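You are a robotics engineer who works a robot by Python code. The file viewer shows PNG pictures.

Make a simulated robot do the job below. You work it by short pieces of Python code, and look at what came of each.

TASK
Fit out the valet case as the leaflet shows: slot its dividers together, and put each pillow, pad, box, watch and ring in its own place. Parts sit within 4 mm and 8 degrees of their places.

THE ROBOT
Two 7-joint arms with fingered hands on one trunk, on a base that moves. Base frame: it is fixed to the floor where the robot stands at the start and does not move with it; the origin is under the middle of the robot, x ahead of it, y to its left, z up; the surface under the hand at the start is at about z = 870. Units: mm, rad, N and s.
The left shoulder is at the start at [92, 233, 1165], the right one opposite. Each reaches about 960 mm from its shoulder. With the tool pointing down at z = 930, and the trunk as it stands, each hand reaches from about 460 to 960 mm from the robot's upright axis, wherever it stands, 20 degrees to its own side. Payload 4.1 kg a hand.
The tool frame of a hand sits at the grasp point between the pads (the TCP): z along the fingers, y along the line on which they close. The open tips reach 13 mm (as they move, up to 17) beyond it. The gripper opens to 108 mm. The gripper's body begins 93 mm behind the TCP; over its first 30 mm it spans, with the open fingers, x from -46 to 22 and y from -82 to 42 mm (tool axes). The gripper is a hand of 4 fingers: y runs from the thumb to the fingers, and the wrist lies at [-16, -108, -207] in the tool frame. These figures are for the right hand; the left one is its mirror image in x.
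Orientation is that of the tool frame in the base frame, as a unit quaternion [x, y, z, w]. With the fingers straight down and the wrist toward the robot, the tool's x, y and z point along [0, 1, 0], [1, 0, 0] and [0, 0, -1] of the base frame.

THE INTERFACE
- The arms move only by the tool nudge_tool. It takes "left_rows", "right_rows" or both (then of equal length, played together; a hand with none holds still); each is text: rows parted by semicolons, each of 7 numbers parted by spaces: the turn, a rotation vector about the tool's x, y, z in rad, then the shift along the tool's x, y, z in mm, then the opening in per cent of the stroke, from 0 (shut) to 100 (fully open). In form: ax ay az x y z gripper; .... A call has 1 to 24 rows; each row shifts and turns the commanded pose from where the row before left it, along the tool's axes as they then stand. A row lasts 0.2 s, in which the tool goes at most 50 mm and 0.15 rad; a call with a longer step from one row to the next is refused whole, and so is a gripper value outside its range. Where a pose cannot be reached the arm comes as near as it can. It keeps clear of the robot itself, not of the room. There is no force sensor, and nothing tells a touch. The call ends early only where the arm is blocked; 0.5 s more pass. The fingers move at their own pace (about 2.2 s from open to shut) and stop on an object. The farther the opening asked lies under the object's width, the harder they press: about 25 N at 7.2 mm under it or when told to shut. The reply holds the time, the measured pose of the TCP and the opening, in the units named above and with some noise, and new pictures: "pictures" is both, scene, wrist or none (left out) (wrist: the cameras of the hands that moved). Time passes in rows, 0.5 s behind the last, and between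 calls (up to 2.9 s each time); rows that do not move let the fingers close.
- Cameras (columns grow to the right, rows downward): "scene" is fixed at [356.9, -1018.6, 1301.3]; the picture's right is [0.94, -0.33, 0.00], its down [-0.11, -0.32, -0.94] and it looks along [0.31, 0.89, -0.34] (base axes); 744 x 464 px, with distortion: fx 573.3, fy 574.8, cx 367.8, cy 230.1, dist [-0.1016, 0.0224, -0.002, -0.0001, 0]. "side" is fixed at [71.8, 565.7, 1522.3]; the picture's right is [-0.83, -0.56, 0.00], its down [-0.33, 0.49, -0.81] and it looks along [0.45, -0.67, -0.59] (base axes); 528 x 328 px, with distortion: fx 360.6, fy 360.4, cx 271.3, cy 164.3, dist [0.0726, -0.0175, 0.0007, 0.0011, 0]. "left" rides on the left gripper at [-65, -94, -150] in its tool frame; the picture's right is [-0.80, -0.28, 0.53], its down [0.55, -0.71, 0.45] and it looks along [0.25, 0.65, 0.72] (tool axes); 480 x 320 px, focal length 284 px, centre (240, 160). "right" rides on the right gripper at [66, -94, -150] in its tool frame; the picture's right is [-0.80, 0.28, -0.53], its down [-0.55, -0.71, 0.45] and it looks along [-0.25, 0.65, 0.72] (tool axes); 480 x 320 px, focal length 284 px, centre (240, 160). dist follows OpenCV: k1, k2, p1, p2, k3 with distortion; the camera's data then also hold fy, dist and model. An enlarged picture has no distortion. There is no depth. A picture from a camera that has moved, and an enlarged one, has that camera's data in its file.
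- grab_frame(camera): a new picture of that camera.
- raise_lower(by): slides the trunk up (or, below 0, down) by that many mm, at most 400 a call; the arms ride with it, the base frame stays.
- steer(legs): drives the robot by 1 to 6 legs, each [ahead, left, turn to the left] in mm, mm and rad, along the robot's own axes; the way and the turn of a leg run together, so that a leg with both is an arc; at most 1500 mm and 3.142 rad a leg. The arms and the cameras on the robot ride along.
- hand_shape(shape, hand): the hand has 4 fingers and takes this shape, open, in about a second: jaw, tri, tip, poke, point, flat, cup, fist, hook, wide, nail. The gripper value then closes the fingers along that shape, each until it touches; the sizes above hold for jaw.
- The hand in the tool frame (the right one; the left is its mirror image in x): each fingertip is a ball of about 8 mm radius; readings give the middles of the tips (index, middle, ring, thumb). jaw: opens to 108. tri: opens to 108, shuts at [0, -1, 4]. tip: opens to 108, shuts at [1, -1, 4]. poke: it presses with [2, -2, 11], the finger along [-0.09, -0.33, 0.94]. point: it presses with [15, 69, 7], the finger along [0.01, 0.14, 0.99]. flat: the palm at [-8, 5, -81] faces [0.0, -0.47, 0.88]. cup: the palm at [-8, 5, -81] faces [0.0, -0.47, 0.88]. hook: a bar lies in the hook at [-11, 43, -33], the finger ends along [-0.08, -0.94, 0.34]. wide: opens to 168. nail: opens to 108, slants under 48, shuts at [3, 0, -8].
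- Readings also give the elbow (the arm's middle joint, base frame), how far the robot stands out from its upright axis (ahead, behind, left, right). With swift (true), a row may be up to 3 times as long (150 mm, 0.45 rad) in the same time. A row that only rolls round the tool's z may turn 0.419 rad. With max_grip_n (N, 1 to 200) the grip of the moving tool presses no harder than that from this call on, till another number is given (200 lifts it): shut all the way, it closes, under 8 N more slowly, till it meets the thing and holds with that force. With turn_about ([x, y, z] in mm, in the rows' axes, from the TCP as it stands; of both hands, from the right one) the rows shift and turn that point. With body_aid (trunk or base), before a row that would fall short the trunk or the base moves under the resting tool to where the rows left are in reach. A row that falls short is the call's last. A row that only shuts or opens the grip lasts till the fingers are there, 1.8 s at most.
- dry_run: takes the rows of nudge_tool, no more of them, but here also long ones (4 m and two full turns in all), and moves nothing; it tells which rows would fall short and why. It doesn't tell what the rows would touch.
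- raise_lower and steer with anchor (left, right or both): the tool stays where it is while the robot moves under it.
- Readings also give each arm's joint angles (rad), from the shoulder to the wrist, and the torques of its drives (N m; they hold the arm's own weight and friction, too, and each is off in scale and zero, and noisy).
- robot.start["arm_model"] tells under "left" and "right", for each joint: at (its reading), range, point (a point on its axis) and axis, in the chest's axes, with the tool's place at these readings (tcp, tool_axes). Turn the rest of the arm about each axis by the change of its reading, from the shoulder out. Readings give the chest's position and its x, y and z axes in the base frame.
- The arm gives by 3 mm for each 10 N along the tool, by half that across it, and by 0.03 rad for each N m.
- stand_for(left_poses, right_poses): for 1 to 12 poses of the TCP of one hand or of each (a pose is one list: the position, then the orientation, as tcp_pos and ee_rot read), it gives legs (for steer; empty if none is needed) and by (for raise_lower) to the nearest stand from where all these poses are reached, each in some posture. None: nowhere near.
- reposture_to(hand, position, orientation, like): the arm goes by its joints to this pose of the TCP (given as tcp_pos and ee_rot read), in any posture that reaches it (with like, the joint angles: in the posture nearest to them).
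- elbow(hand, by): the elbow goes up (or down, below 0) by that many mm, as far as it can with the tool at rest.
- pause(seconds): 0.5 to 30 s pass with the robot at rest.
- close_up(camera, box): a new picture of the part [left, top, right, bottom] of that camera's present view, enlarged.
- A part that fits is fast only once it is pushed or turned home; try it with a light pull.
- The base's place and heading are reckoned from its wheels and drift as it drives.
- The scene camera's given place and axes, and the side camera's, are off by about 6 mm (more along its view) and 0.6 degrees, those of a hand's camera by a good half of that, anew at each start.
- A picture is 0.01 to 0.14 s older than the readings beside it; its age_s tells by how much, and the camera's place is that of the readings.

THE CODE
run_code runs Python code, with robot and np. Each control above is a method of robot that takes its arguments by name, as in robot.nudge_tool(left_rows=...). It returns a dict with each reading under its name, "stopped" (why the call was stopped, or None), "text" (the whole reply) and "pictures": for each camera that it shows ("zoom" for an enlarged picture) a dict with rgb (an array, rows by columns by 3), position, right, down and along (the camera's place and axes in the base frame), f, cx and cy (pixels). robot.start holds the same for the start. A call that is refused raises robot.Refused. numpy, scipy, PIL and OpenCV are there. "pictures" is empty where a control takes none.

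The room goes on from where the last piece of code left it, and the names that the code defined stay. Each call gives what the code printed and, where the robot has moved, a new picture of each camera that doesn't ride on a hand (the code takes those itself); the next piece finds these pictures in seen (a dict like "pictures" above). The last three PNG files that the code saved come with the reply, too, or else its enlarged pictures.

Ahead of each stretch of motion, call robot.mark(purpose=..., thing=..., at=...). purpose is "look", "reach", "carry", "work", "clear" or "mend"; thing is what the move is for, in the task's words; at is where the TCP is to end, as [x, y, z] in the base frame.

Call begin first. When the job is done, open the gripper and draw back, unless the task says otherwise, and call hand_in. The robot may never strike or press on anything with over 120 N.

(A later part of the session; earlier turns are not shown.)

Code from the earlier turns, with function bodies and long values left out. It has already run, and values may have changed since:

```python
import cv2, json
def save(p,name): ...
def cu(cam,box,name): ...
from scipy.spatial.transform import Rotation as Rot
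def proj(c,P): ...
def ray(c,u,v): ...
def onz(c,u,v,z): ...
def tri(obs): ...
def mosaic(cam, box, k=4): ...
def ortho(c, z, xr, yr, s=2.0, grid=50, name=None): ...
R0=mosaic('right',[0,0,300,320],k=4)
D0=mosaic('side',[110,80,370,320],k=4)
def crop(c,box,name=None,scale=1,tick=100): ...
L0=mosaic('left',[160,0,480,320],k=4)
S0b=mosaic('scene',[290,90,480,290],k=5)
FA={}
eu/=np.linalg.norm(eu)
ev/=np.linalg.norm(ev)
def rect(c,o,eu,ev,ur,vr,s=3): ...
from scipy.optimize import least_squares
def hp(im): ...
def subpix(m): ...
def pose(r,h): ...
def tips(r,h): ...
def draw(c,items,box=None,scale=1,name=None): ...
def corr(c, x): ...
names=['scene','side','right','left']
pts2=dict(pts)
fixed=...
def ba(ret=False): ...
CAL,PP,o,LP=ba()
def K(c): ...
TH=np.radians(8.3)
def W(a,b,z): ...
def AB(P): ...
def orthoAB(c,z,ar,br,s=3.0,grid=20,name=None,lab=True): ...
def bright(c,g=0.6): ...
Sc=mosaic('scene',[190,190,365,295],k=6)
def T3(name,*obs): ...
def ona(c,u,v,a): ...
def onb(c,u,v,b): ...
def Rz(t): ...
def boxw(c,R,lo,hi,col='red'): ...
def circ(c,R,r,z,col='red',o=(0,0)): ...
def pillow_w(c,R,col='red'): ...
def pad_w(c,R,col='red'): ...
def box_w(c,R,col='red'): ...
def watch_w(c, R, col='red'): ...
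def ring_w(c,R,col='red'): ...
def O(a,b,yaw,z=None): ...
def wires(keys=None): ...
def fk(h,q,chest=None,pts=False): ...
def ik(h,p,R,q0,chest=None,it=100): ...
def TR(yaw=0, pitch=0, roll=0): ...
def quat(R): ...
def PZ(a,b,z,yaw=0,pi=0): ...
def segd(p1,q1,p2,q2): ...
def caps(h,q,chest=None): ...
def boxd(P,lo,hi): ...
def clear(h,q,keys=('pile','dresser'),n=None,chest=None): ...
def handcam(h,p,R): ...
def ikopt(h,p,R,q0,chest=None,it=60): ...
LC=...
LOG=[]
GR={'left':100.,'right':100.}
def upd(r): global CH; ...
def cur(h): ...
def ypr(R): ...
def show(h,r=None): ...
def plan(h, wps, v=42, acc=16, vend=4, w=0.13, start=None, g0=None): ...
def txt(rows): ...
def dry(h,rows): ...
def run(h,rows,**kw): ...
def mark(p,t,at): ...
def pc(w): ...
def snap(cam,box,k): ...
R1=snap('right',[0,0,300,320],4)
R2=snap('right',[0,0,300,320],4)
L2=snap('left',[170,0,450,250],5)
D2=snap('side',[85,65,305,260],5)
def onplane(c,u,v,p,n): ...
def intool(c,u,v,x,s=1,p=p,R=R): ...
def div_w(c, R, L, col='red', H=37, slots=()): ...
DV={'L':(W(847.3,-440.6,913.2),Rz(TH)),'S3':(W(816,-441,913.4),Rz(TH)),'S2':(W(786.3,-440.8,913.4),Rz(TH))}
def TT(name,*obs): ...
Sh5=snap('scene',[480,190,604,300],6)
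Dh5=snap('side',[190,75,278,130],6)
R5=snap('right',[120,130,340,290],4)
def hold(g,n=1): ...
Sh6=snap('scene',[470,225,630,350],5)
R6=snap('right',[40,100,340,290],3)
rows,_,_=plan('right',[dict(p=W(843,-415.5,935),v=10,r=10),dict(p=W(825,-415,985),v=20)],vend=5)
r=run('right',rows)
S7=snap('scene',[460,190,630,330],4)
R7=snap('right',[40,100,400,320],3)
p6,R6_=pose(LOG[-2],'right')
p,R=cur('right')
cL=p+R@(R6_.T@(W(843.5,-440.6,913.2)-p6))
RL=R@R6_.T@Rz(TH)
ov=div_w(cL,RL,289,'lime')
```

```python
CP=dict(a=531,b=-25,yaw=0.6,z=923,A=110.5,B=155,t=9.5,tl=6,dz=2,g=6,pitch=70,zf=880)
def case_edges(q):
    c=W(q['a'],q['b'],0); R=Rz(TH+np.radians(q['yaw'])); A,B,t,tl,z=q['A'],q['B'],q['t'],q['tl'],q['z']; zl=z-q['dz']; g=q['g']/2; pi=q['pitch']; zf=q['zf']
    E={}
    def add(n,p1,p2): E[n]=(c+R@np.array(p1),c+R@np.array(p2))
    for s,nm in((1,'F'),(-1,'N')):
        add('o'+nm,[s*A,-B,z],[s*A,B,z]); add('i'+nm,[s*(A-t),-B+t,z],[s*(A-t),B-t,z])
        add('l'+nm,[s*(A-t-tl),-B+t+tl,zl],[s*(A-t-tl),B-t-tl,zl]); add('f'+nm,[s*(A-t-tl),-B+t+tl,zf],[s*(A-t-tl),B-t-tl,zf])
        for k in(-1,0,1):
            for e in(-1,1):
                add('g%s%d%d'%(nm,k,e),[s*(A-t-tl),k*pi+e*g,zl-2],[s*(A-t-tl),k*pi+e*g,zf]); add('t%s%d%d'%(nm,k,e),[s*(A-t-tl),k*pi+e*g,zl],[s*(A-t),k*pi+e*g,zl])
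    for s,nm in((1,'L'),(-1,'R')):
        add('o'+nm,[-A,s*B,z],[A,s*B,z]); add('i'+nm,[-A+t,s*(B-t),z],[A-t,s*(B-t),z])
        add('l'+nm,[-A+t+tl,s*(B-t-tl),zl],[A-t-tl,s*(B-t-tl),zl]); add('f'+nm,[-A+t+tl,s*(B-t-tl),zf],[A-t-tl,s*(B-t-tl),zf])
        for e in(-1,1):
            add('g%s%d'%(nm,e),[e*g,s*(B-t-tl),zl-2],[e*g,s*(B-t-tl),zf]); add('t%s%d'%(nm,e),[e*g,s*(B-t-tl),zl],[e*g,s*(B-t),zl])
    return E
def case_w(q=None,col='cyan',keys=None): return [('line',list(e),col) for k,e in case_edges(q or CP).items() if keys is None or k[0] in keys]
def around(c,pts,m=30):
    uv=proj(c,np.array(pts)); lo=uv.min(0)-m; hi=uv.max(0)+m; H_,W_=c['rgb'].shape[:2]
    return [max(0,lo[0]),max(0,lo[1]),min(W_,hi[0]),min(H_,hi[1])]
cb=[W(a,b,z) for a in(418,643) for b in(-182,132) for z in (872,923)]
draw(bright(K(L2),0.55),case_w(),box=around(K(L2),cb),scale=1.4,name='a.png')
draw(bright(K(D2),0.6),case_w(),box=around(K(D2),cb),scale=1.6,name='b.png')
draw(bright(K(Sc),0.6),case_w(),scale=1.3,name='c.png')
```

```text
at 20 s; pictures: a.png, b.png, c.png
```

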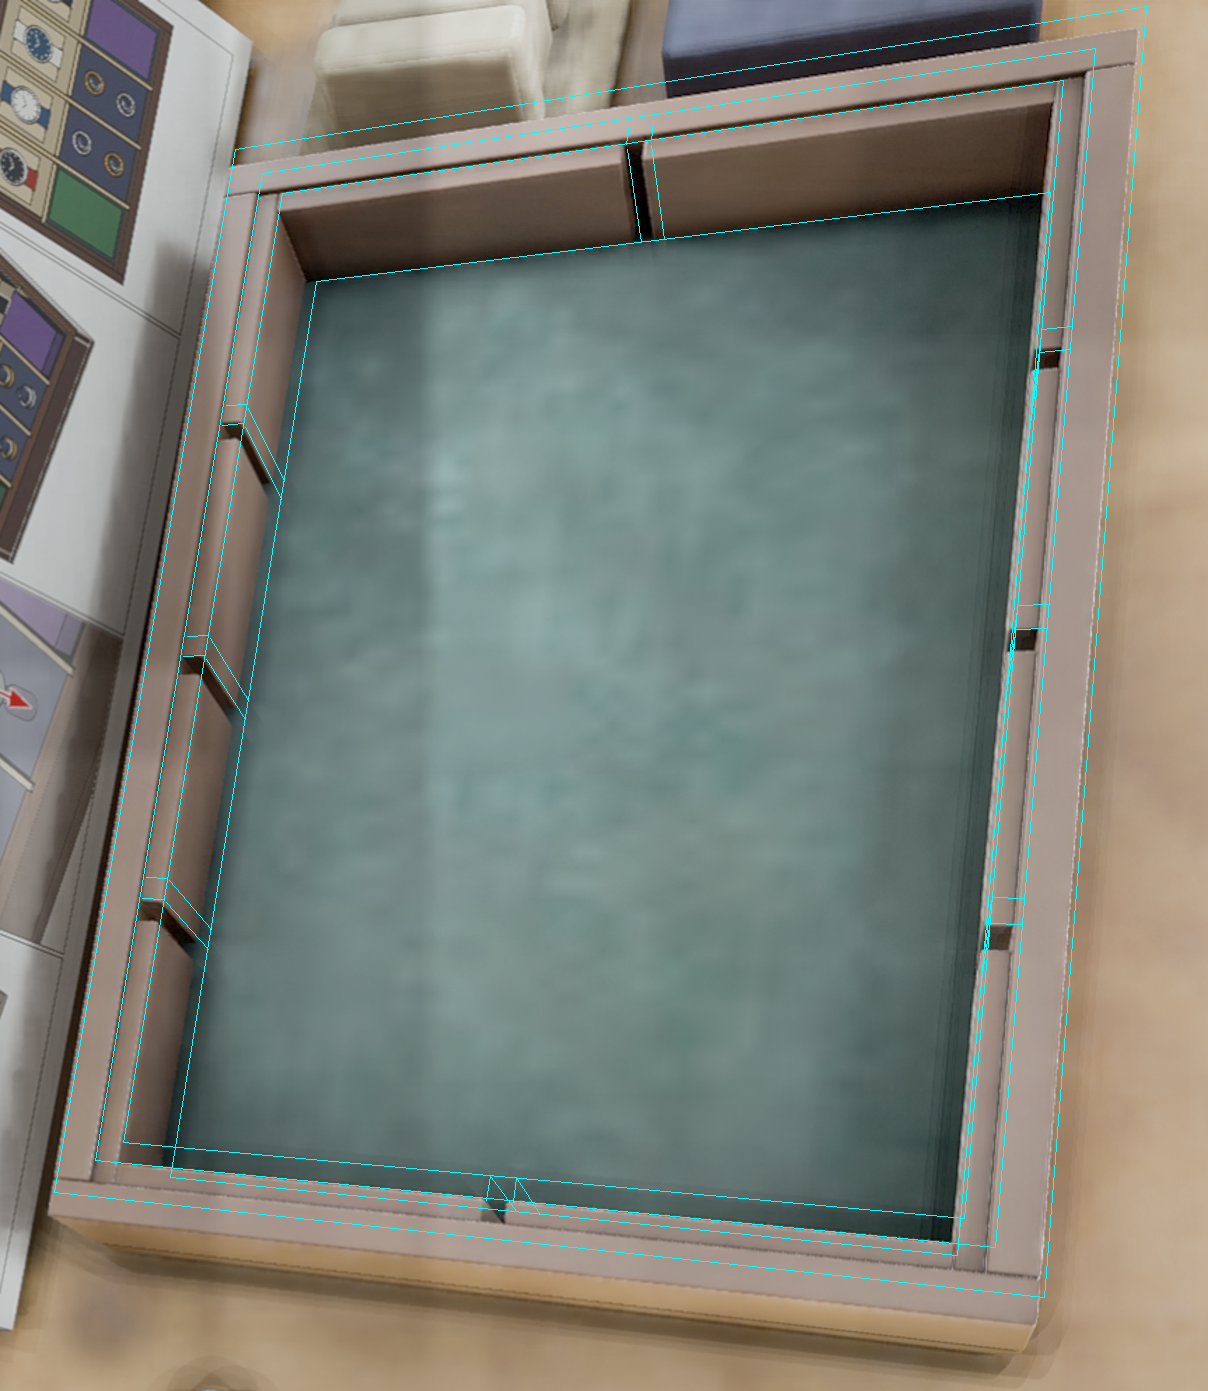

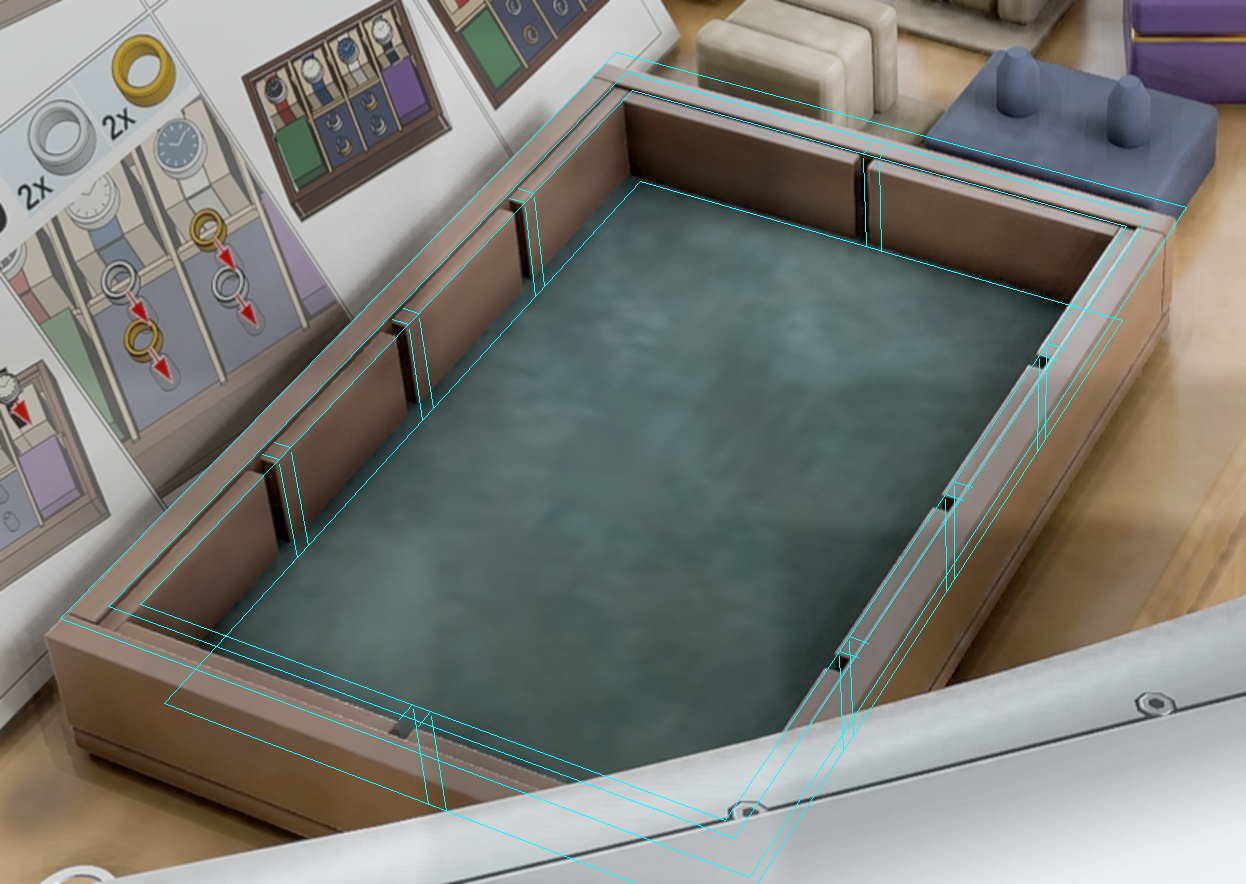

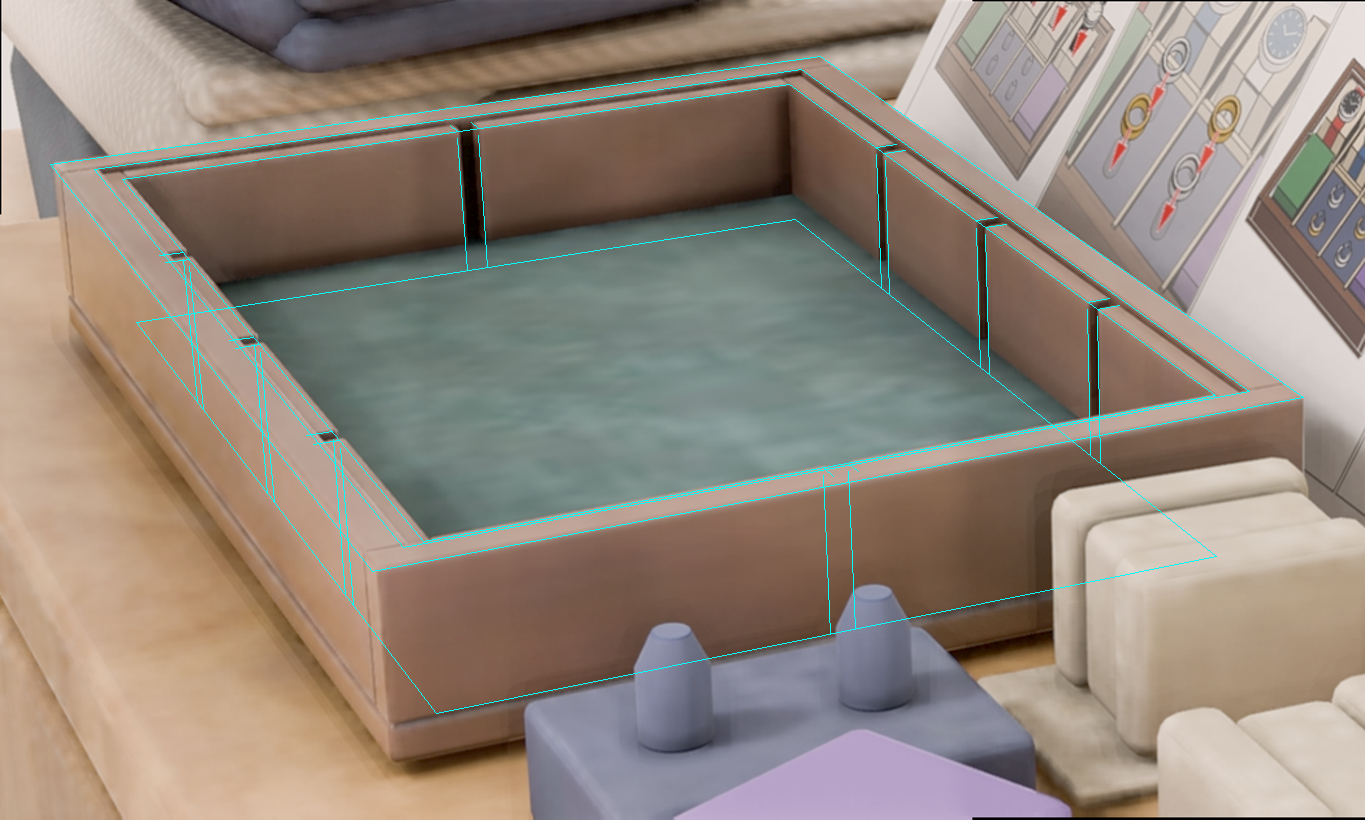

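```python
from scipy.ndimage import map_coordinates
def prep(c,sig=1.0):
    if '_g' not in c:
        c['_g']=cv2.GaussianBlur(np.sqrt(c['rgb'].astype(np.float32)+4),(0,0),sig)
    return c['_g']
def find_edge(c,ck,P1,P2,w=5,n=None,t0=0.1,t1=0.9,mask=None,minc=0.12,seg=14,sign=0):
    # returns list of (t,u,v,strength): picture points of the edge nearest to the model's line
    g=prep(c); a,b=proj(ck,P1),proj(ck,P2); L=np.linalg.norm(b-a)
    if L<6: return []
    d=(b-a)/L; nn=np.array([-d[1],d[0]]); n=n or int(np.clip(L*(t1-t0)/seg,1,14)); out=[]
    hl=min(seg/2,L*(t1-t0)/2/n)
    for t in t0+(t1-t0)*(np.arange(n)+.5)/n:
        P=P1+(P2-P1)*t; m=proj(ck,P)
        if not(w+8<m[0]<g.shape[1]-w-8 and w+8<m[1]<g.shape[0]-w-8): continue
        if mask is not None and not mask(P,m): continue
        s=np.arange(-w-1,w+1.01,0.25); l=np.linspace(-hl,hl,9)
        X=m+s[:,None,None]*nn+l[None,:,None]*d
        pr=np.stack([map_coordinates(g[...,k],[X[...,1],X[...,0]],order=1).mean(1) for k in range(3)],1)
        df=pr[8:]-pr[:-8]; gr=np.linalg.norm(df,axis=1)/2; ss=s[4:-4]
        if sign: gr=gr*(df.sum(1)*sign>0)
        pk=[i for i in range(1,len(gr)-1) if gr[i]>=gr[i-1] and gr[i]>gr[i+1] and gr[i]>minc]
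        if not pk: continue
        i=max(pk,key=lambda i:gr[i]*np.exp(-(ss[i]/w)**2))
        lo,hi=max(0,i-4),min(len(gr),i+5); wt=np.maximum(gr[lo:hi]-0.7*gr[i],0); so=(wt*ss[lo:hi]).sum()/wt.sum()
        out.append((t,*(m+so*nn),gr[i]))
    return out
def edist(ck,P1,P2,uv):
    a,b=proj(ck,P1),proj(ck,P2); d=(b-a)/np.linalg.norm(b-a); return (np.asarray(uv)-a)@np.array([-d[1],d[0]])
# leaflet tracks for the new views
def leaf_match(c):
    Gc=hp(rect(K(c),LO,eu,ev,[-320,110],[-200,110],4)[0]); out={}
    h=28;w=24
    for i,(x,y) in enumerate(LC):
        T=GL[y-h:y+h+1,x-h:x+h+1]; m=cv2.matchTemplate(Gc[y-h-w:y+h+w+1,x-h-w:x+h+w+1],T,cv2.TM_CCOEFF_NORMED); q=subpix(m)
        if q and q[2]>0.8: out[i]=proj(K(c),LO+(-320+(x-w+q[0])/4)*eu+(-200+(y-w+q[1])/4)*ev)
    return out
m_=LP.mean(0); n_=np.linalg.svd(LP-m_)[2][2]; eu=eu-n_*(eu@n_); eu/=np.linalg.norm(eu); ev=ev-n_*(ev@n_)-eu*(ev@eu); ev/=np.linalg.norm(ev); LO=FA['TL']-n_*((FA['TL']-m_)@n_)
GL=hp(rect(K(S0b),LO,eu,ev,[-320,110],[-200,110],4)[0])
LC=[(x,y) for x,y in cv2.goodFeaturesToTrack(GL,110,0.03,55,blockSize=15)[:,0].astype(int) if min(x,y)>=60 and x<GL.shape[1]-60 and y<(200+65)*4 and y>(200-178)*4]
views={'S0b':S0b,'R0':R0,'R1':R1,'R2':R2,'L0':L0,'L2':L2,'D0':D0,'D2':D2}
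LM={k:leaf_match(c) for k,c in views.items()}; print({k:len(v) for k,v in LM.items()},eu,ev)
CP.update(a=532.5,b=-19.3,z=921.3,zf=886.5,g=5.5)
draw(bright(K(L2),0.55),case_w(),box=around(K(L2),cb),scale=1.2,name='a.png')
draw(bright(K(Sc),0.6),case_w(),scale=1.3,name='b.png')
draw(K(R2),case_w()+wires(),name='c.png')
```

```text
{'S0b': 97, 'R0': 28, 'R1': 37, 'R2': 27, 'L0': 80, 'L2': 53, 'D0': 54, 'D2': 90} [ 1.42353885e-01 -9.89815379e-01 -9.42284913e-04] [-0.49636182 -0.07056238 -0.86524326]
at 20 s; pictures: a.png, b.png, c.png
```

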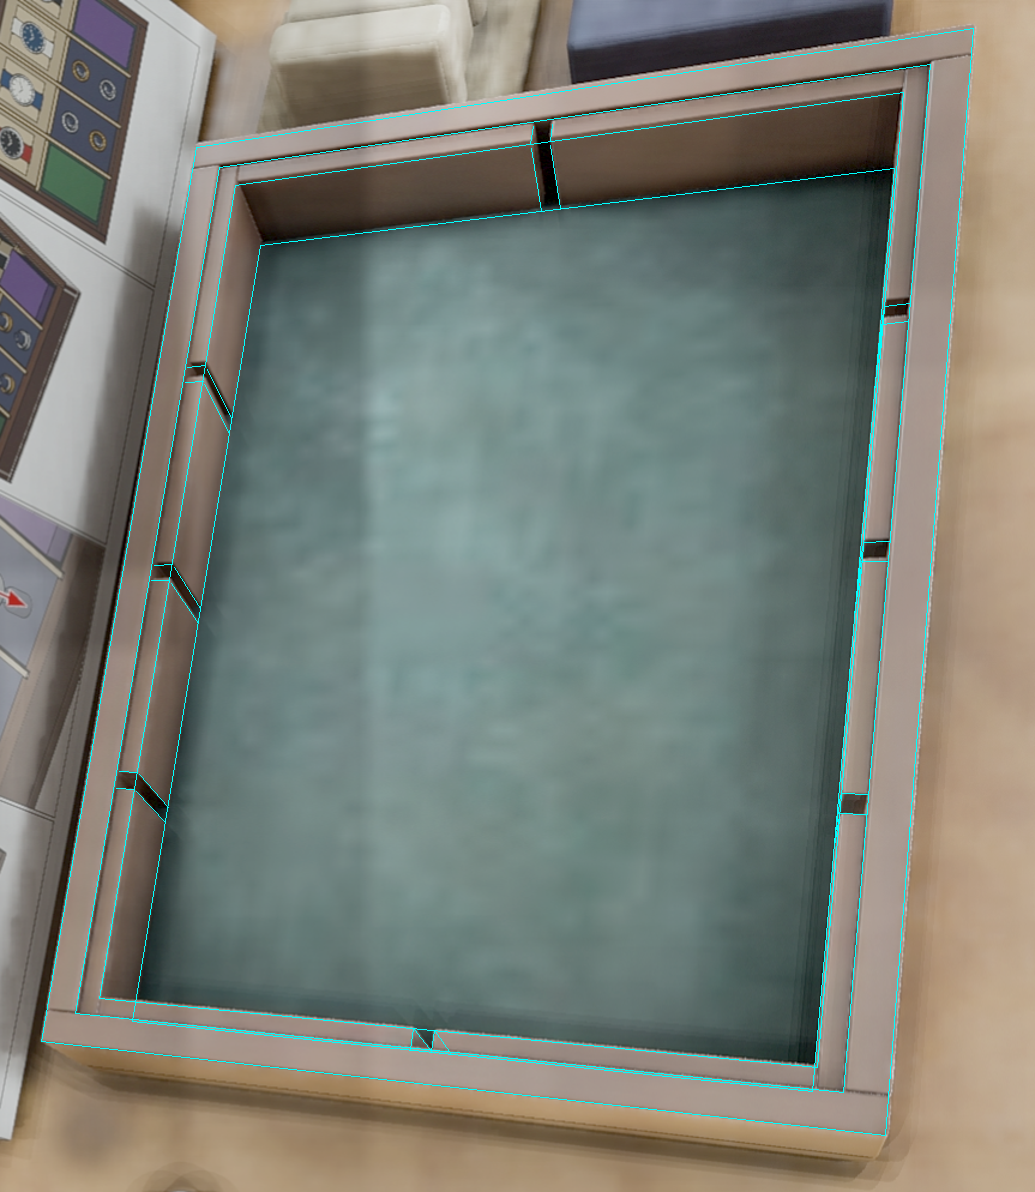

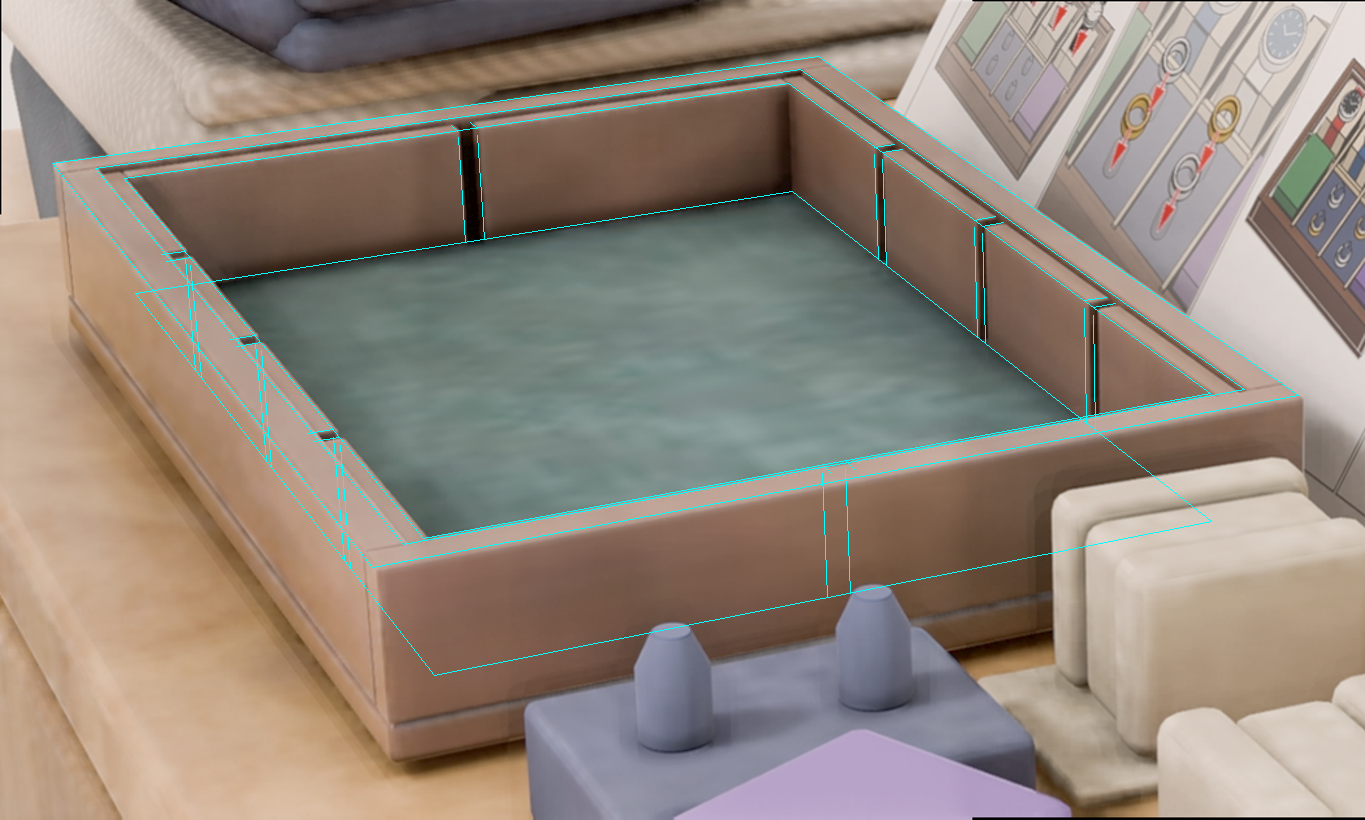

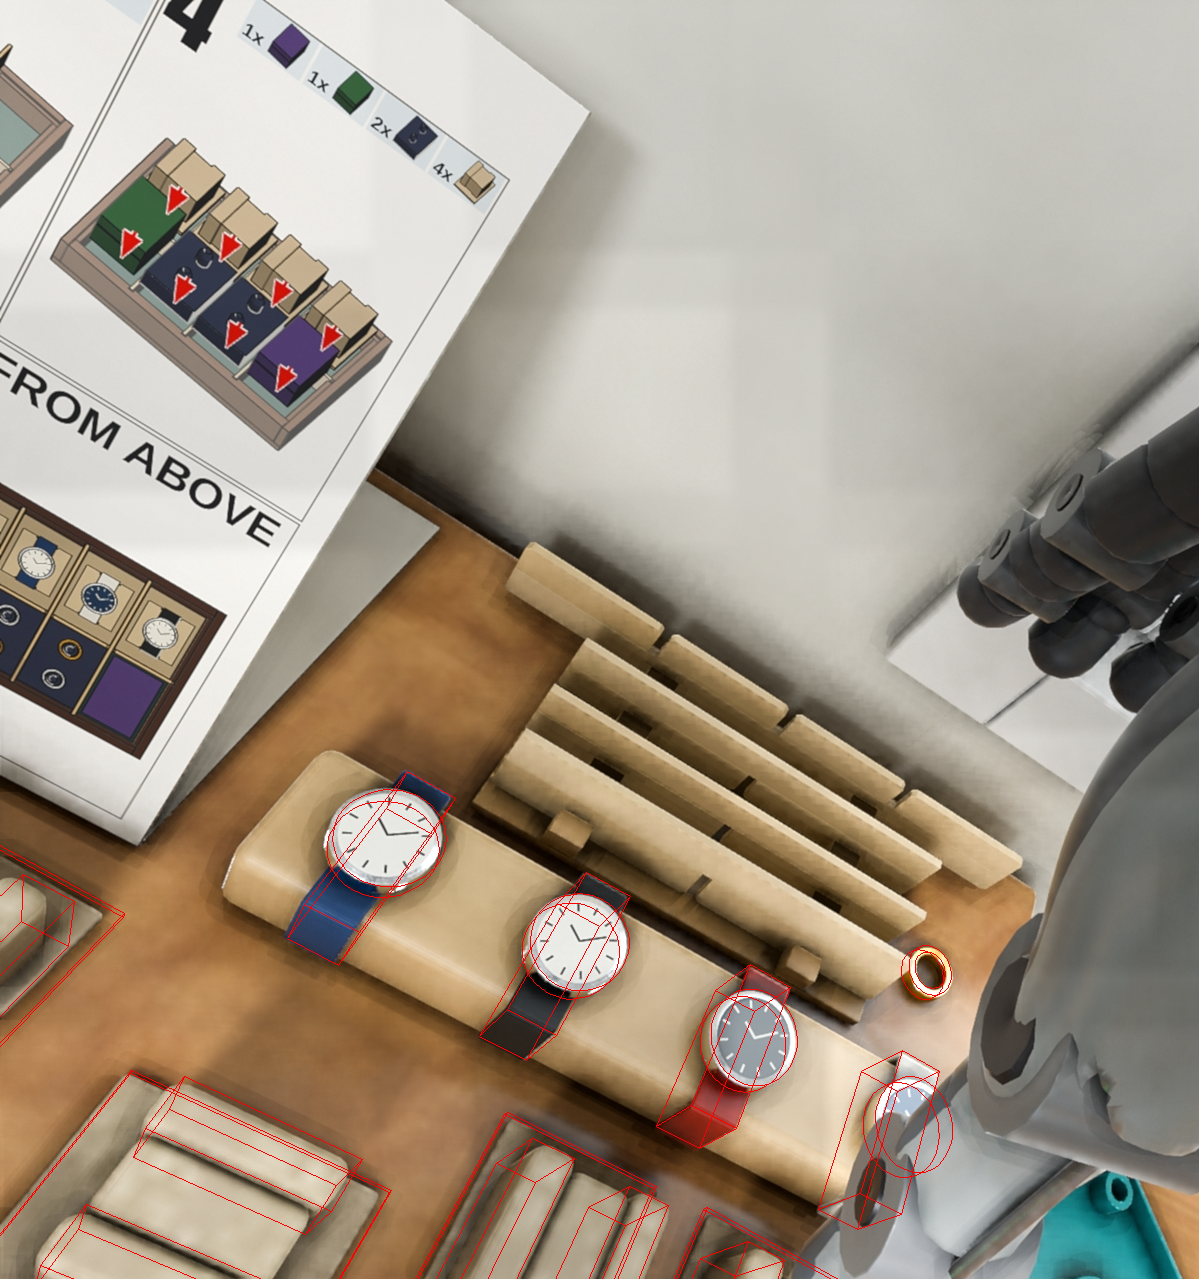

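```python
def trim(ob):
    A=np.zeros((3,3));b=np.zeros(3)
    for c,u,v in ob:
        d=ray(c,u,v);M=np.eye(3)-np.outer(d,d);w=1/np.linalg.norm(c['position']-W(650,-150,950))**2*c['f']**2;A+=w*M;b+=w*M@c['position']
    return np.linalg.solve(A,b)
vis_case={'L2':(L2,['oF','oN','oR','oL','iF','iN','iR','iL','lF','lN','lR','lL','fR','fF']+[k for k in case_edges(CP) if k[:2] in('tN','tF','gR','tL','tR')]),
 'D2':(D2,['oF','oR','oL','iF','iR','lF','lN','lR','fR','fF','gR1','gR-1']+[k for k in case_edges(CP) if k[:2] in('gF',)]),
 'Sc':(Sc,['oF','oL','oR','oN','iL','iF','lL','lF','lN','fL','fF','gL1','gL-1']+[k for k in case_edges(CP) if k[:2] in('gF',)])}
allv=dict(views); allv['Sc']=Sc
handv=['R0','R1','R2','L0','L2']; PN={k:np.zeros(6) for k in handv}
ckeys=['a','b','yaw','z','A','B','t','tl','dz','g','pitch','zf']
extra={'wB':[(R2,387,835)],'wK':[(R2,580,940)],'wR':[(R2,755,1037)]}
tipobs=fixed
def KV(k): 
    c=K(allv[k]); return corr(c,PN[k]) if k in PN else c
name_of={id(v):k for k,v in allv.items()}
for it,wd in enumerate((4,3)):
    E=case_edges(CP); eobs=[]
    for k,(c,keys) in vis_case.items():
        for e in keys:
            t0,t1=(0.1,0.9)
            if k=='D2' and e in('oL',): t0,t1=0.55,0.95
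            if k=='D2' and e in('lN',): t0,t1=0.05,0.75
            if e[0]=='f': t0,t1=(0.3,0.95) if e!='fR' else (0.15,0.9)
            f_=find_edge(c,KV(k),*E[e],w=wd,t0=t0,t1=t1,seg=25 if e[0] not in 'tg' else 12,minc=0.05)
            if f_: eobs.append((k,e,np.array(f_)[:,1:3]))
    ids=[i for i in range(len(LC)) if sum(i in LM[k] for k in LM)>=3][::2]
    def res(x,ret=False):
        X={n:x[6*i:6*i+6] for i,n in enumerate(names)}; Pn={k:x[24+6*i:30+6*i] for i,k in enumerate(handv)}; q=dict(zip(ckeys,x[54:]))
        cc={}
        def C(c):
            if id(c) not in cc:
                o=corr(c,X[c['cam']]); k=name_of.get(id(c)); cc[id(c)]=corr(o,Pn[k]) if k in Pn else o
            return cc[id(c)]
        out=[]
        for n in names: out+=list(X[n]/([4,4,12,.007,.007,.007] if n in('scene','side') else [2.2,2.2,3.5,.004,.004,.004]))
        for k in handv: out+=list(Pn[k]/[.4,.4,.4,.0012,.0012,.0012])
        def trk(t,sig):
            ob=[(C(c),u,v) for c,u,v in t]; P=trim(ob)
            for c,u,v in ob: out.extend((proj(c,P)-[u,v])/sig)
            return P
        LPn=np.array([trk([(views[k],*LM[k][i]) for k in LM if i in LM[k]],1.0) for i in ids])
        m=LPn.mean(0); n_=np.linalg.svd(LPn-m,full_matrices=False)[2][2]; n_*=np.sign(n_[2]); out.extend((LPn-m)@n_/0.5)
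        PP={k:trk(t+extra.get(k,[]),1.5) for k,t in pts2.items() if k!='caseNR'}
        for g in (['wB','wK','wR','wW'],['p2n','p2f','p1n','p1f']):
            z=np.array([PP[k][2] for k in g]); out.extend((z-z.mean())/0.3)
        for c,u,v,P,sg in fixed: out.extend((proj(C(c),P)-[u,v])/sg)
        E=case_edges(q); n0=len(out)
        for k,e,uv in eobs: out.extend(edist(C(allv[k]),*E[e],uv)/2.0)
        if ret: return X,Pn,q,PP,np.array(out),n0
        return np.array(out)
    x0=np.r_[np.concatenate([CAL[n] for n in names]),np.concatenate([PN[k] for k in handv]),[CP[k] for k in ckeys]]
    sol=least_squares(res,x0,x_scale=np.r_[np.tile([1,1,1,.002,.002,.002],9),np.ones(12)],loss='soft_l1',max_nfev=12)
    CAL,PN,CP,PP,o,n0=res(sol.x,True)
    print('rms',np.sqrt((o[54:n0]**2).mean()),np.sqrt((o[n0:]**2).mean())*2)
for n in names: print(n,CAL[n][:3].round(1),np.degrees(CAL[n][3:]).round(2))
for k in PN: print(k,PN[k][:3].round(2),np.degrees(PN[k][3:]).round(2))
print({k:round(float(v),2) for k,v in CP.items()})
for k,P in PP.items(): print(k,AB(P).round(1))
draw(bright(KV('L2'),0.55),case_w(),box=around(K(L2),cb),scale=1.2,name='a.png')
draw(bright(KV('Sc'),0.6),case_w(),scale=1.3,name='b.png')
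draw(bright(KV('D2'),0.6),case_w(),box=around(K(D2),cb),scale=1.6,name='c.png')
```

```text
rms 0.23355936302562613 0.9171032948361485
rms 0.21984312287186128 0.5801230430279559
scene [-0.  -2.3 20.7] [-0.17  0.03 -0.31]
side [-3.3 -0.   5.3] [-0.02  0.36  0.19]
right [-1.   0.8 -0.7] [ 0.16  0.42 -0.07]
left [ 1.9 -1.7  3. ] [-0.12 -0.25  0.1 ]
R0 [-0.15 -0.04 -0.19] [ 0.01 -0.04  0.02]
R1 [ 0.14 -0.11  0.01] [ 0.03  0.06 -0.  ]
R2 [-0.02  0.19  0.17] [-0.03  0.01 -0.03]
L0 [ 0.09 -0.02 -0.16] [ 0.02 -0.03  0.02]
L2 [-0.04 -0.02  0.2 ] [-0.03  0.01 -0.01]
{'a': 533.03, 'b': -19.74, 'yaw': 0.68, 'z': 920.84, 'A': 111.08, 'B': 156.03, 't': 9.9, 'tl': 6.31, 'dz': 1.73, 'g': 5.33, 'pitch': 70.97, 'zf': 885.71}
wB [ 688.4 -323.7  926. ]
wK [ 688.5 -401.3  926. ]
wR [ 688.5 -478.9  925.7]
wW [ 688.5 -556.5  925.4]
p2n [ 468.2 -449.6  923.8]
p2f [ 511.2 -449.8  924. ]
p1f [ 511.6 -241.4  923.6]
p1n [ 467.7 -241.   923.9]
ring [ 413.7 -409.7  880.4]
at 20 s; pictures: a.png, b.png, c.png
```

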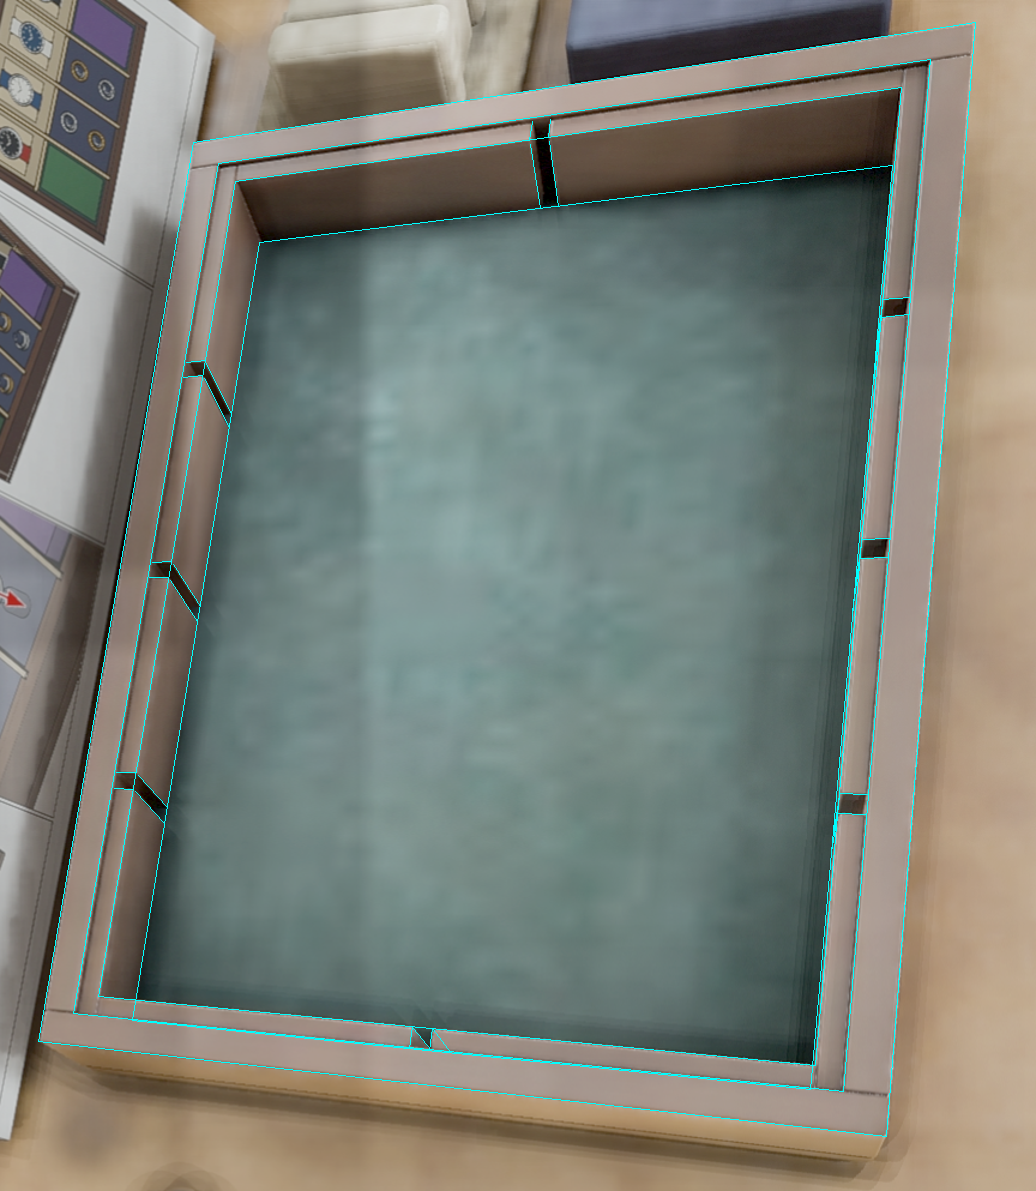

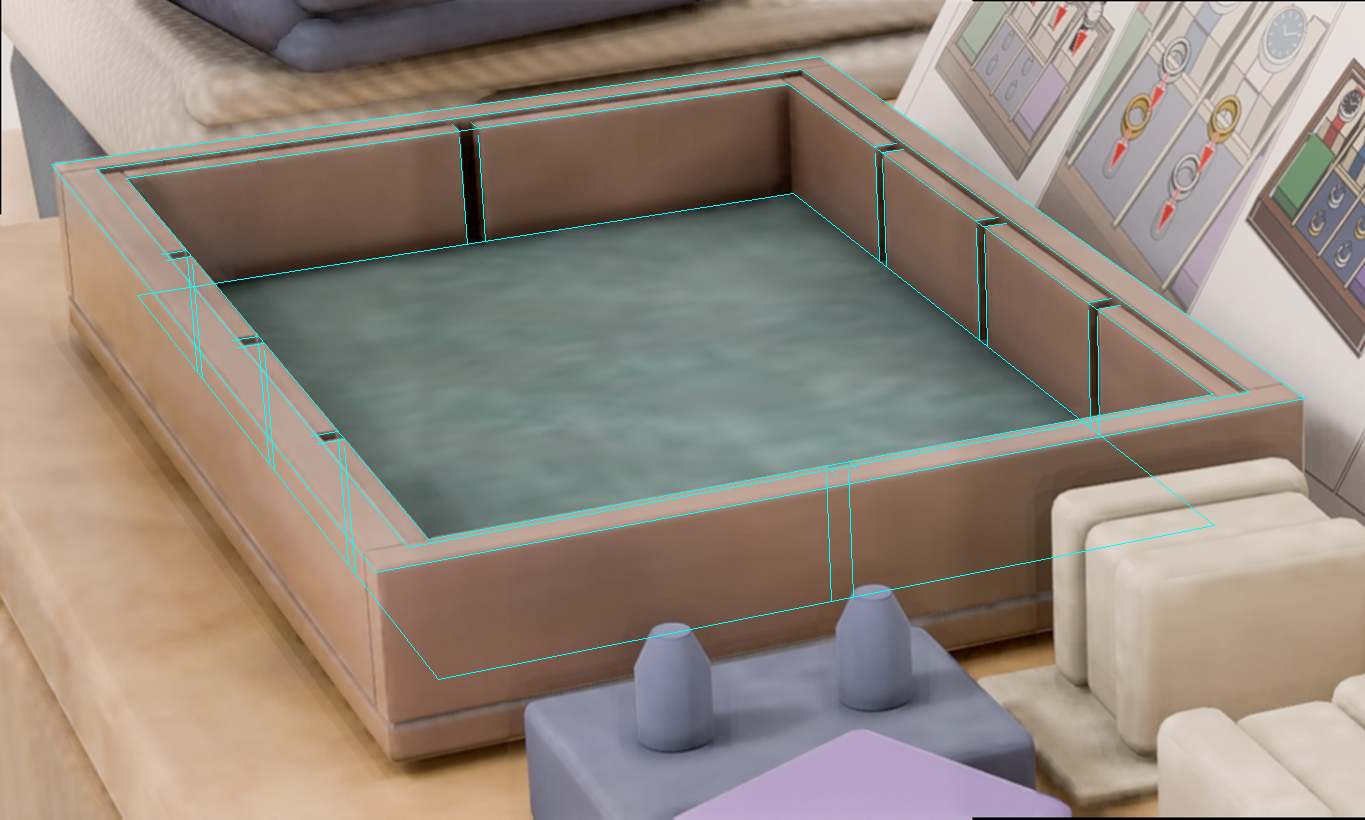

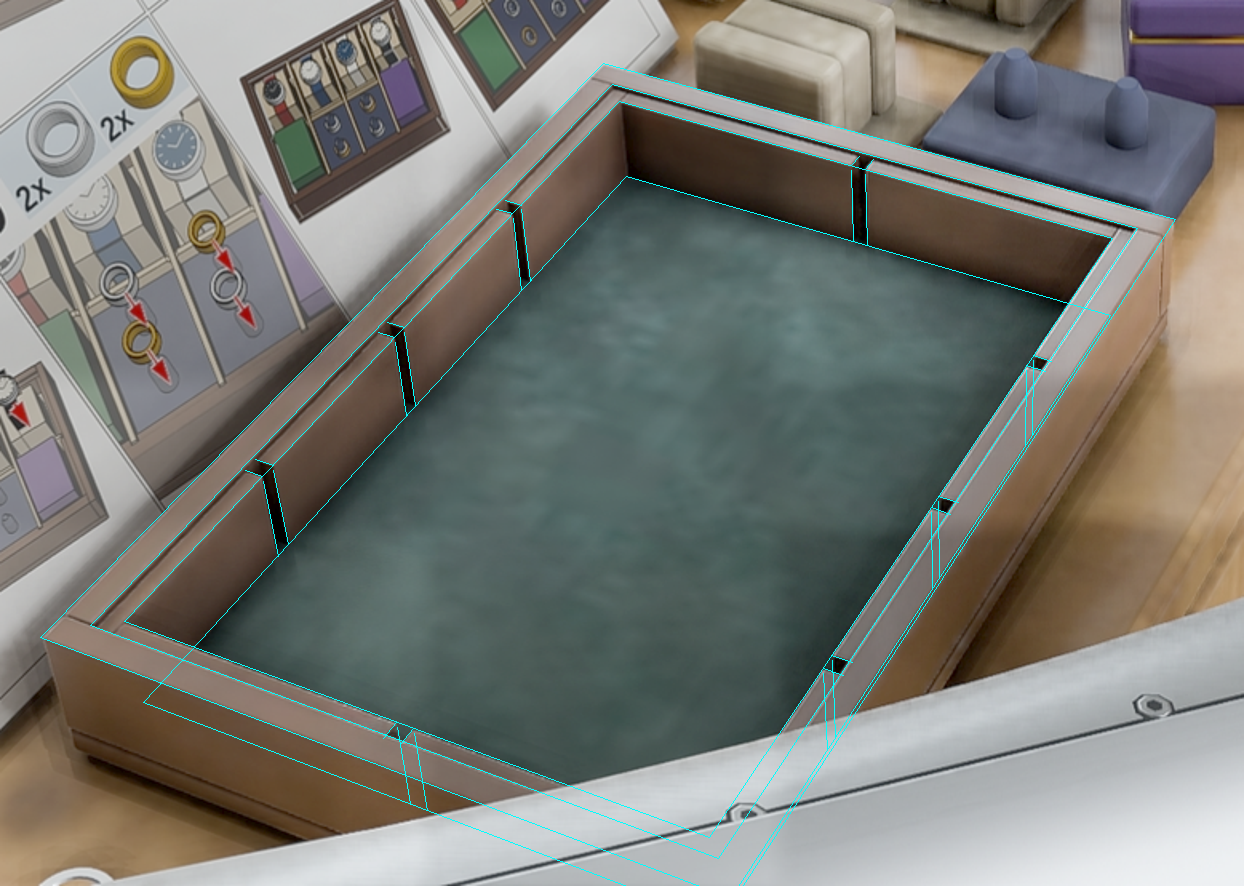

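```python
def hand_caps(h,r):
    p,R=pose(r,h); sx=1 if h=='right' else -1; T=np.array(r[h+'_fingertips'],float); M=np.array([sx,1,1.]); C=[]
    def add(a,b,rad): C.append((p+R@np.array(a,float),p+R@np.array(b,float),rad))
    th=T[3]; ip=np.array([th[0],-26+(th[1]+13.5)*0.62,-22]); mp=np.array([th[0]*.5,-44+(th[1]+13.5)*0.25,-58])
    add(th,ip,11.5); add(ip,mp,15); add(mp,M*[-5,-45,-105],21)
    for i,x0 in enumerate((12,-12,-35)):
        t=T[i]
        if t[2]<-25: add(t,M*[x0,2,-35],12); add(M*[x0,2,-35],M*[x0,32,-36],13); add(M*[x0,32,-36],M*[x0,28,-90],13)
        else:
            pip=np.array([(x0*sx+t[0])/2,(30 if i!=1 else 42)+(t[1]-13)*0.38,-38]); dip=0.55*t+0.45*pip+[0,3,0]
            add(t,dip,11.5); add(dip,pip,14); add(pip,M*[x0,28,-90],14)
    add(M*[8,15,-100],M*[-30,15,-100],27); add(M*[-8,10,-105],M*[-12,-70,-145],44)
    q=r[h+'_joint angles']; ch=(np.array(r['chest position']),np.array(r['chest axes']).T)
    return C,caps(h,q,ch)[:3]
def occl_caps(cpos,P,C):
    d=P-cpos
    for a,b,rad in C:
        t=np.linspace(0,1,9)[:,None]; Q=a+(b-a)*t; u=np.clip((Q-cpos)@d/(d@d),0,1)[:,None]
        if np.linalg.norm(Q-(cpos+u*d),axis=1).min()<rad: return True
    return False
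def occl_box(cpos,P,c,R,lo,hi,eps=0.4):
    o=R.T@(cpos-c); d=R.T@(P-cpos); d=np.where(np.abs(d)<1e-9,1e-9,d)
    t1=(np.array(lo)+eps-o)/d; t2=(np.array(hi)-eps-o)/d; tn=np.minimum(t1,t2).max(); tf=np.maximum(t1,t2).min()
    return tn<tf and tn<1 and tf>0
def case_frame(): return W(CP['a'],CP['b'],0),Rz(TH+np.radians(CP['yaw']))
def CW(a,b,z): c,R=case_frame(); return c+R@np.array([a,b,z],float)
def CA(P): c,R=case_frame(); return (np.asarray(P)-c)@R
def case_boxes():
    c,R=case_frame(); z=CP['z']
    return [(c,R,[-111,-156,872],[111,-140,z]),(c,R,[-111,140,872],[111,156,z]),(c,R,[-111,-156,872],[-95,156,z]),(c,R,[95,-156,872],[111,156,z])]
STATIC=[]
def part_edges(boxes,c,R,cpos):
    # local edges (p1,p2,radius,outward dir) that the camera can see
    o=R.T@(cpos-c); out=[]
    for bi,bx in enumerate(boxes):
        lo,hi,r=np.array(bx[0],float),np.array(bx[1],float),bx[2]; l,h=lo+r,hi-r
        for ax in range(3):
            i,j=[k for k in range(3) if k!=ax]
            for si in(0,1):
                for sj in(0,1):
                    p1=l.copy(); p1[i]=(l,h)[si][i]; p1[j]=(l,h)[sj][j]; p2=p1.copy(); p2[ax]=h[ax]
                    fi=(o[i]-p1[i])*(2*si-1)>0; fj=(o[j]-p1[j])*(2*sj-1)>0
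                    if not(fi or fj) or (fi and fj and r>0.6): continue
                    n=np.cross(p2-p1,o-p1); n/=np.linalg.norm(n)+1e-12; ow=np.zeros(3); ow[i]=2*si-1; ow[j]=2*sj-1
                    if fi and fj: n=ow/np.sqrt(2)
                    elif n@ow<0: n=-n
                    out.append((bi,ax,si,sj,p1+n*r,p2+n*r))
    return out
def fit_part(model,c,R,vs,ws=(8,5,3),free=(1,1,1,1,1,1),prior=(3,3,3,.05,.05,.05),extra_boxes=(),dims=None,verbose=True,minc=0.1,sig=1.2):
    # model(dims)-> dict(boxes=[(lo,hi,r)], skip=fn or None, lines=[(p1,p2,normal)])
    dims=dict(dims or {}); dk=list(dims); c0,R0_=c.copy(),R.copy(); free=np.array(free,bool)
    for w in ws:
        M=model(**dims); obs=[]
        for vi,v in enumerate(vs):
            ck=v.get('_k') or K(v); cp=ck['position']; C=[]
            if v.get('read'):
                for h in('right','left'):
                    hc,ac=hand_caps(h,v['read']); C+=hc if v['cam']==h else hc+ac
            B=[(c,R,b[0],b[1],0.4+0.45*b[2]) for b in M['boxes']]+[(*b,-0.5) for b in list(case_boxes())+STATIC+list(extra_boxes)]
            def mask(P,m):
                if M.get('skip') and M['skip'](R.T@(P-c)): return False
                return not(occl_caps(cp,P,C) or any(occl_box(cp,P,*b) for b in B))
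            Es=part_edges(M['boxes'],c,R,cp)
            for ei,e in enumerate(Es):
                wpx=max(2.5,w*ck['f']/np.linalg.norm(cp-c)/3.3)
                f_=find_edge(v,ck,c+R@e[4],c+R@e[5],w=wpx,mask=mask,t0=.06,t1=.94,seg=18,minc=minc)
                if f_: obs.append((ck,('b',e[:4]),np.array(f_)[:,1:3]))
            for li,(p1,p2,n) in enumerate(M.get('lines',[])):
                if (cp-c-R@np.array(p1))@(R@np.array(n))<=0: continue
                def mask2(P,m): return not(occl_caps(cp,P,C) or any(occl_box(cp,P,*b) for b in B))
                f_=find_edge(v,ck,c+R@np.array(p1),c+R@np.array(p2),w=max(2.5,w*ck['f']/np.linalg.norm(cp-c)/3.3),mask=mask2,t0=.2,t1=.9,seg=12,minc=minc)
                if f_: obs.append((ck,('l',li),np.array(f_)[:,1:3]))
        def un(x):
            y=np.zeros(6); y[free]=x[:free.sum()]; return c+R@y[:3],R@Rot.from_rotvec(y[3:]).as_matrix(),dict(zip(dk,x[free.sum():]))
        def res(x):
            c2,R2_,d2=un(x); M2=model(**d2); out=[]; cache={}
            for ck,key,uv in obs:
                if key[0]=='b':
                    if id(ck) not in cache: cache[id(ck)]={e[:4]:e[4:] for e in part_edges(M2['boxes'],c,R,ck['position'])}
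                    e=cache[id(ck)].get(key[1])
                    if e is None: out.append(np.zeros(len(uv))); continue
                else: e=M2['lines'][key[1]]
                out.append(edist(ck,c2+R2_@np.array(e[0]),c2+R2_@np.array(e[1]),uv)/sig)
            out.append(np.r_[R0_.T@(c2-c0),Rot.from_matrix(R0_.T@R2_).as_rotvec()]/prior)
            return np.concatenate(out)
        sol=least_squares(res,np.r_[np.zeros(free.sum()),[dims[k] for k in dk]],loss='cauchy',x_scale=np.r_[np.array([1,1,1,.01,.01,.01])[free],np.ones(len(dk))],max_nfev=25)
        rr=sol.fun[:-6]*sig; c,R,dims=un(sol.x)
    if verbose:
        try: sd=np.sqrt(np.diag(np.linalg.inv(sol.jac.T@sol.jac)))
        except Exception: sd=np.zeros(6)
        print('fit n=%d med=%.2f in=%.2f'%(len(rr),np.median(np.abs(rr)),(np.abs(rr)<2).mean()),'case',CA(c).round(2),'ab',AB(c).round(1),'rot(deg xyz vs case)',np.degrees(Rot.from_matrix(case_frame()[1].T@R).as_euler('xyz')).round(2),{k:round(float(v),2) for k,v in dims.items()},'sd',sd.round(3))
    return c,R,dims
def part_w(model,c,R,ck,col='lime',dims=None):
    M=model(**(dims or {})); o=[('line',[c+R@e[4],c+R@e[5]],col) for e in part_edges(M['boxes'],c,R,ck['position'])]
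    o+=[('line',[c+R@np.array(p1),c+R@np.array(p2)],col) for p1,p2,n in M.get('lines',[]) if (ck['position']-c-R@np.array(p1))@(R@np.array(n))>0]
    return o
def mLong(L=290,H=36,t=4,g=5.5):
    # origin bottom centre; x normal, y along, z up
    ln=[([s*t/2,k*71+e*g/2,H/2],[s*t/2,k*71+e*g/2,H-2],[s,0,0]) for s in(-1,1) for k in(-1,0,1) for e in(-1,1)]
    return dict(boxes=[([-t/2,-L/2,0],[t/2,L/2,H],0)],lines=ln,skip=lambda q:(q[2]>H-1 and min(abs(q[1]-k*71) for k in(-1,0,1))<8))
D7=snap('side',[200,55,290,125],6)
for c_ in (S7,R7): c_['read']=LOG[-1]
c_,R_,dm=fit_part(mLong,cL-RL[:,2]*36.5,RL,[S7,R7,D7],dims=dict(L=289,H=36,t=4,g=5.5))
for v,n,s in((S7,'a',1.4),(R7,'b',1.1),(D7,'c',2)): draw(K(v),part_w(mLong,c_,R_,K(v),dims=dm),name=n+'.png',scale=s)
```

```text
fit n=101 med=0.26 in=1.00 case [ 287.38 -422.87  952.83] ab [ 825.4 -439.2  952.8] rot(deg xyz vs case) [ 0.59 -2.26 -0.39] {'L': 288.95, 'H': 35.74, 't': 4.13, 'g': 5.1} sd [0.237 0.12  0.221 0.002 0.009 0.002 0.413 0.339 0.205 0.233]
at 20 s; pictures: a.png, b.png, c.png
```

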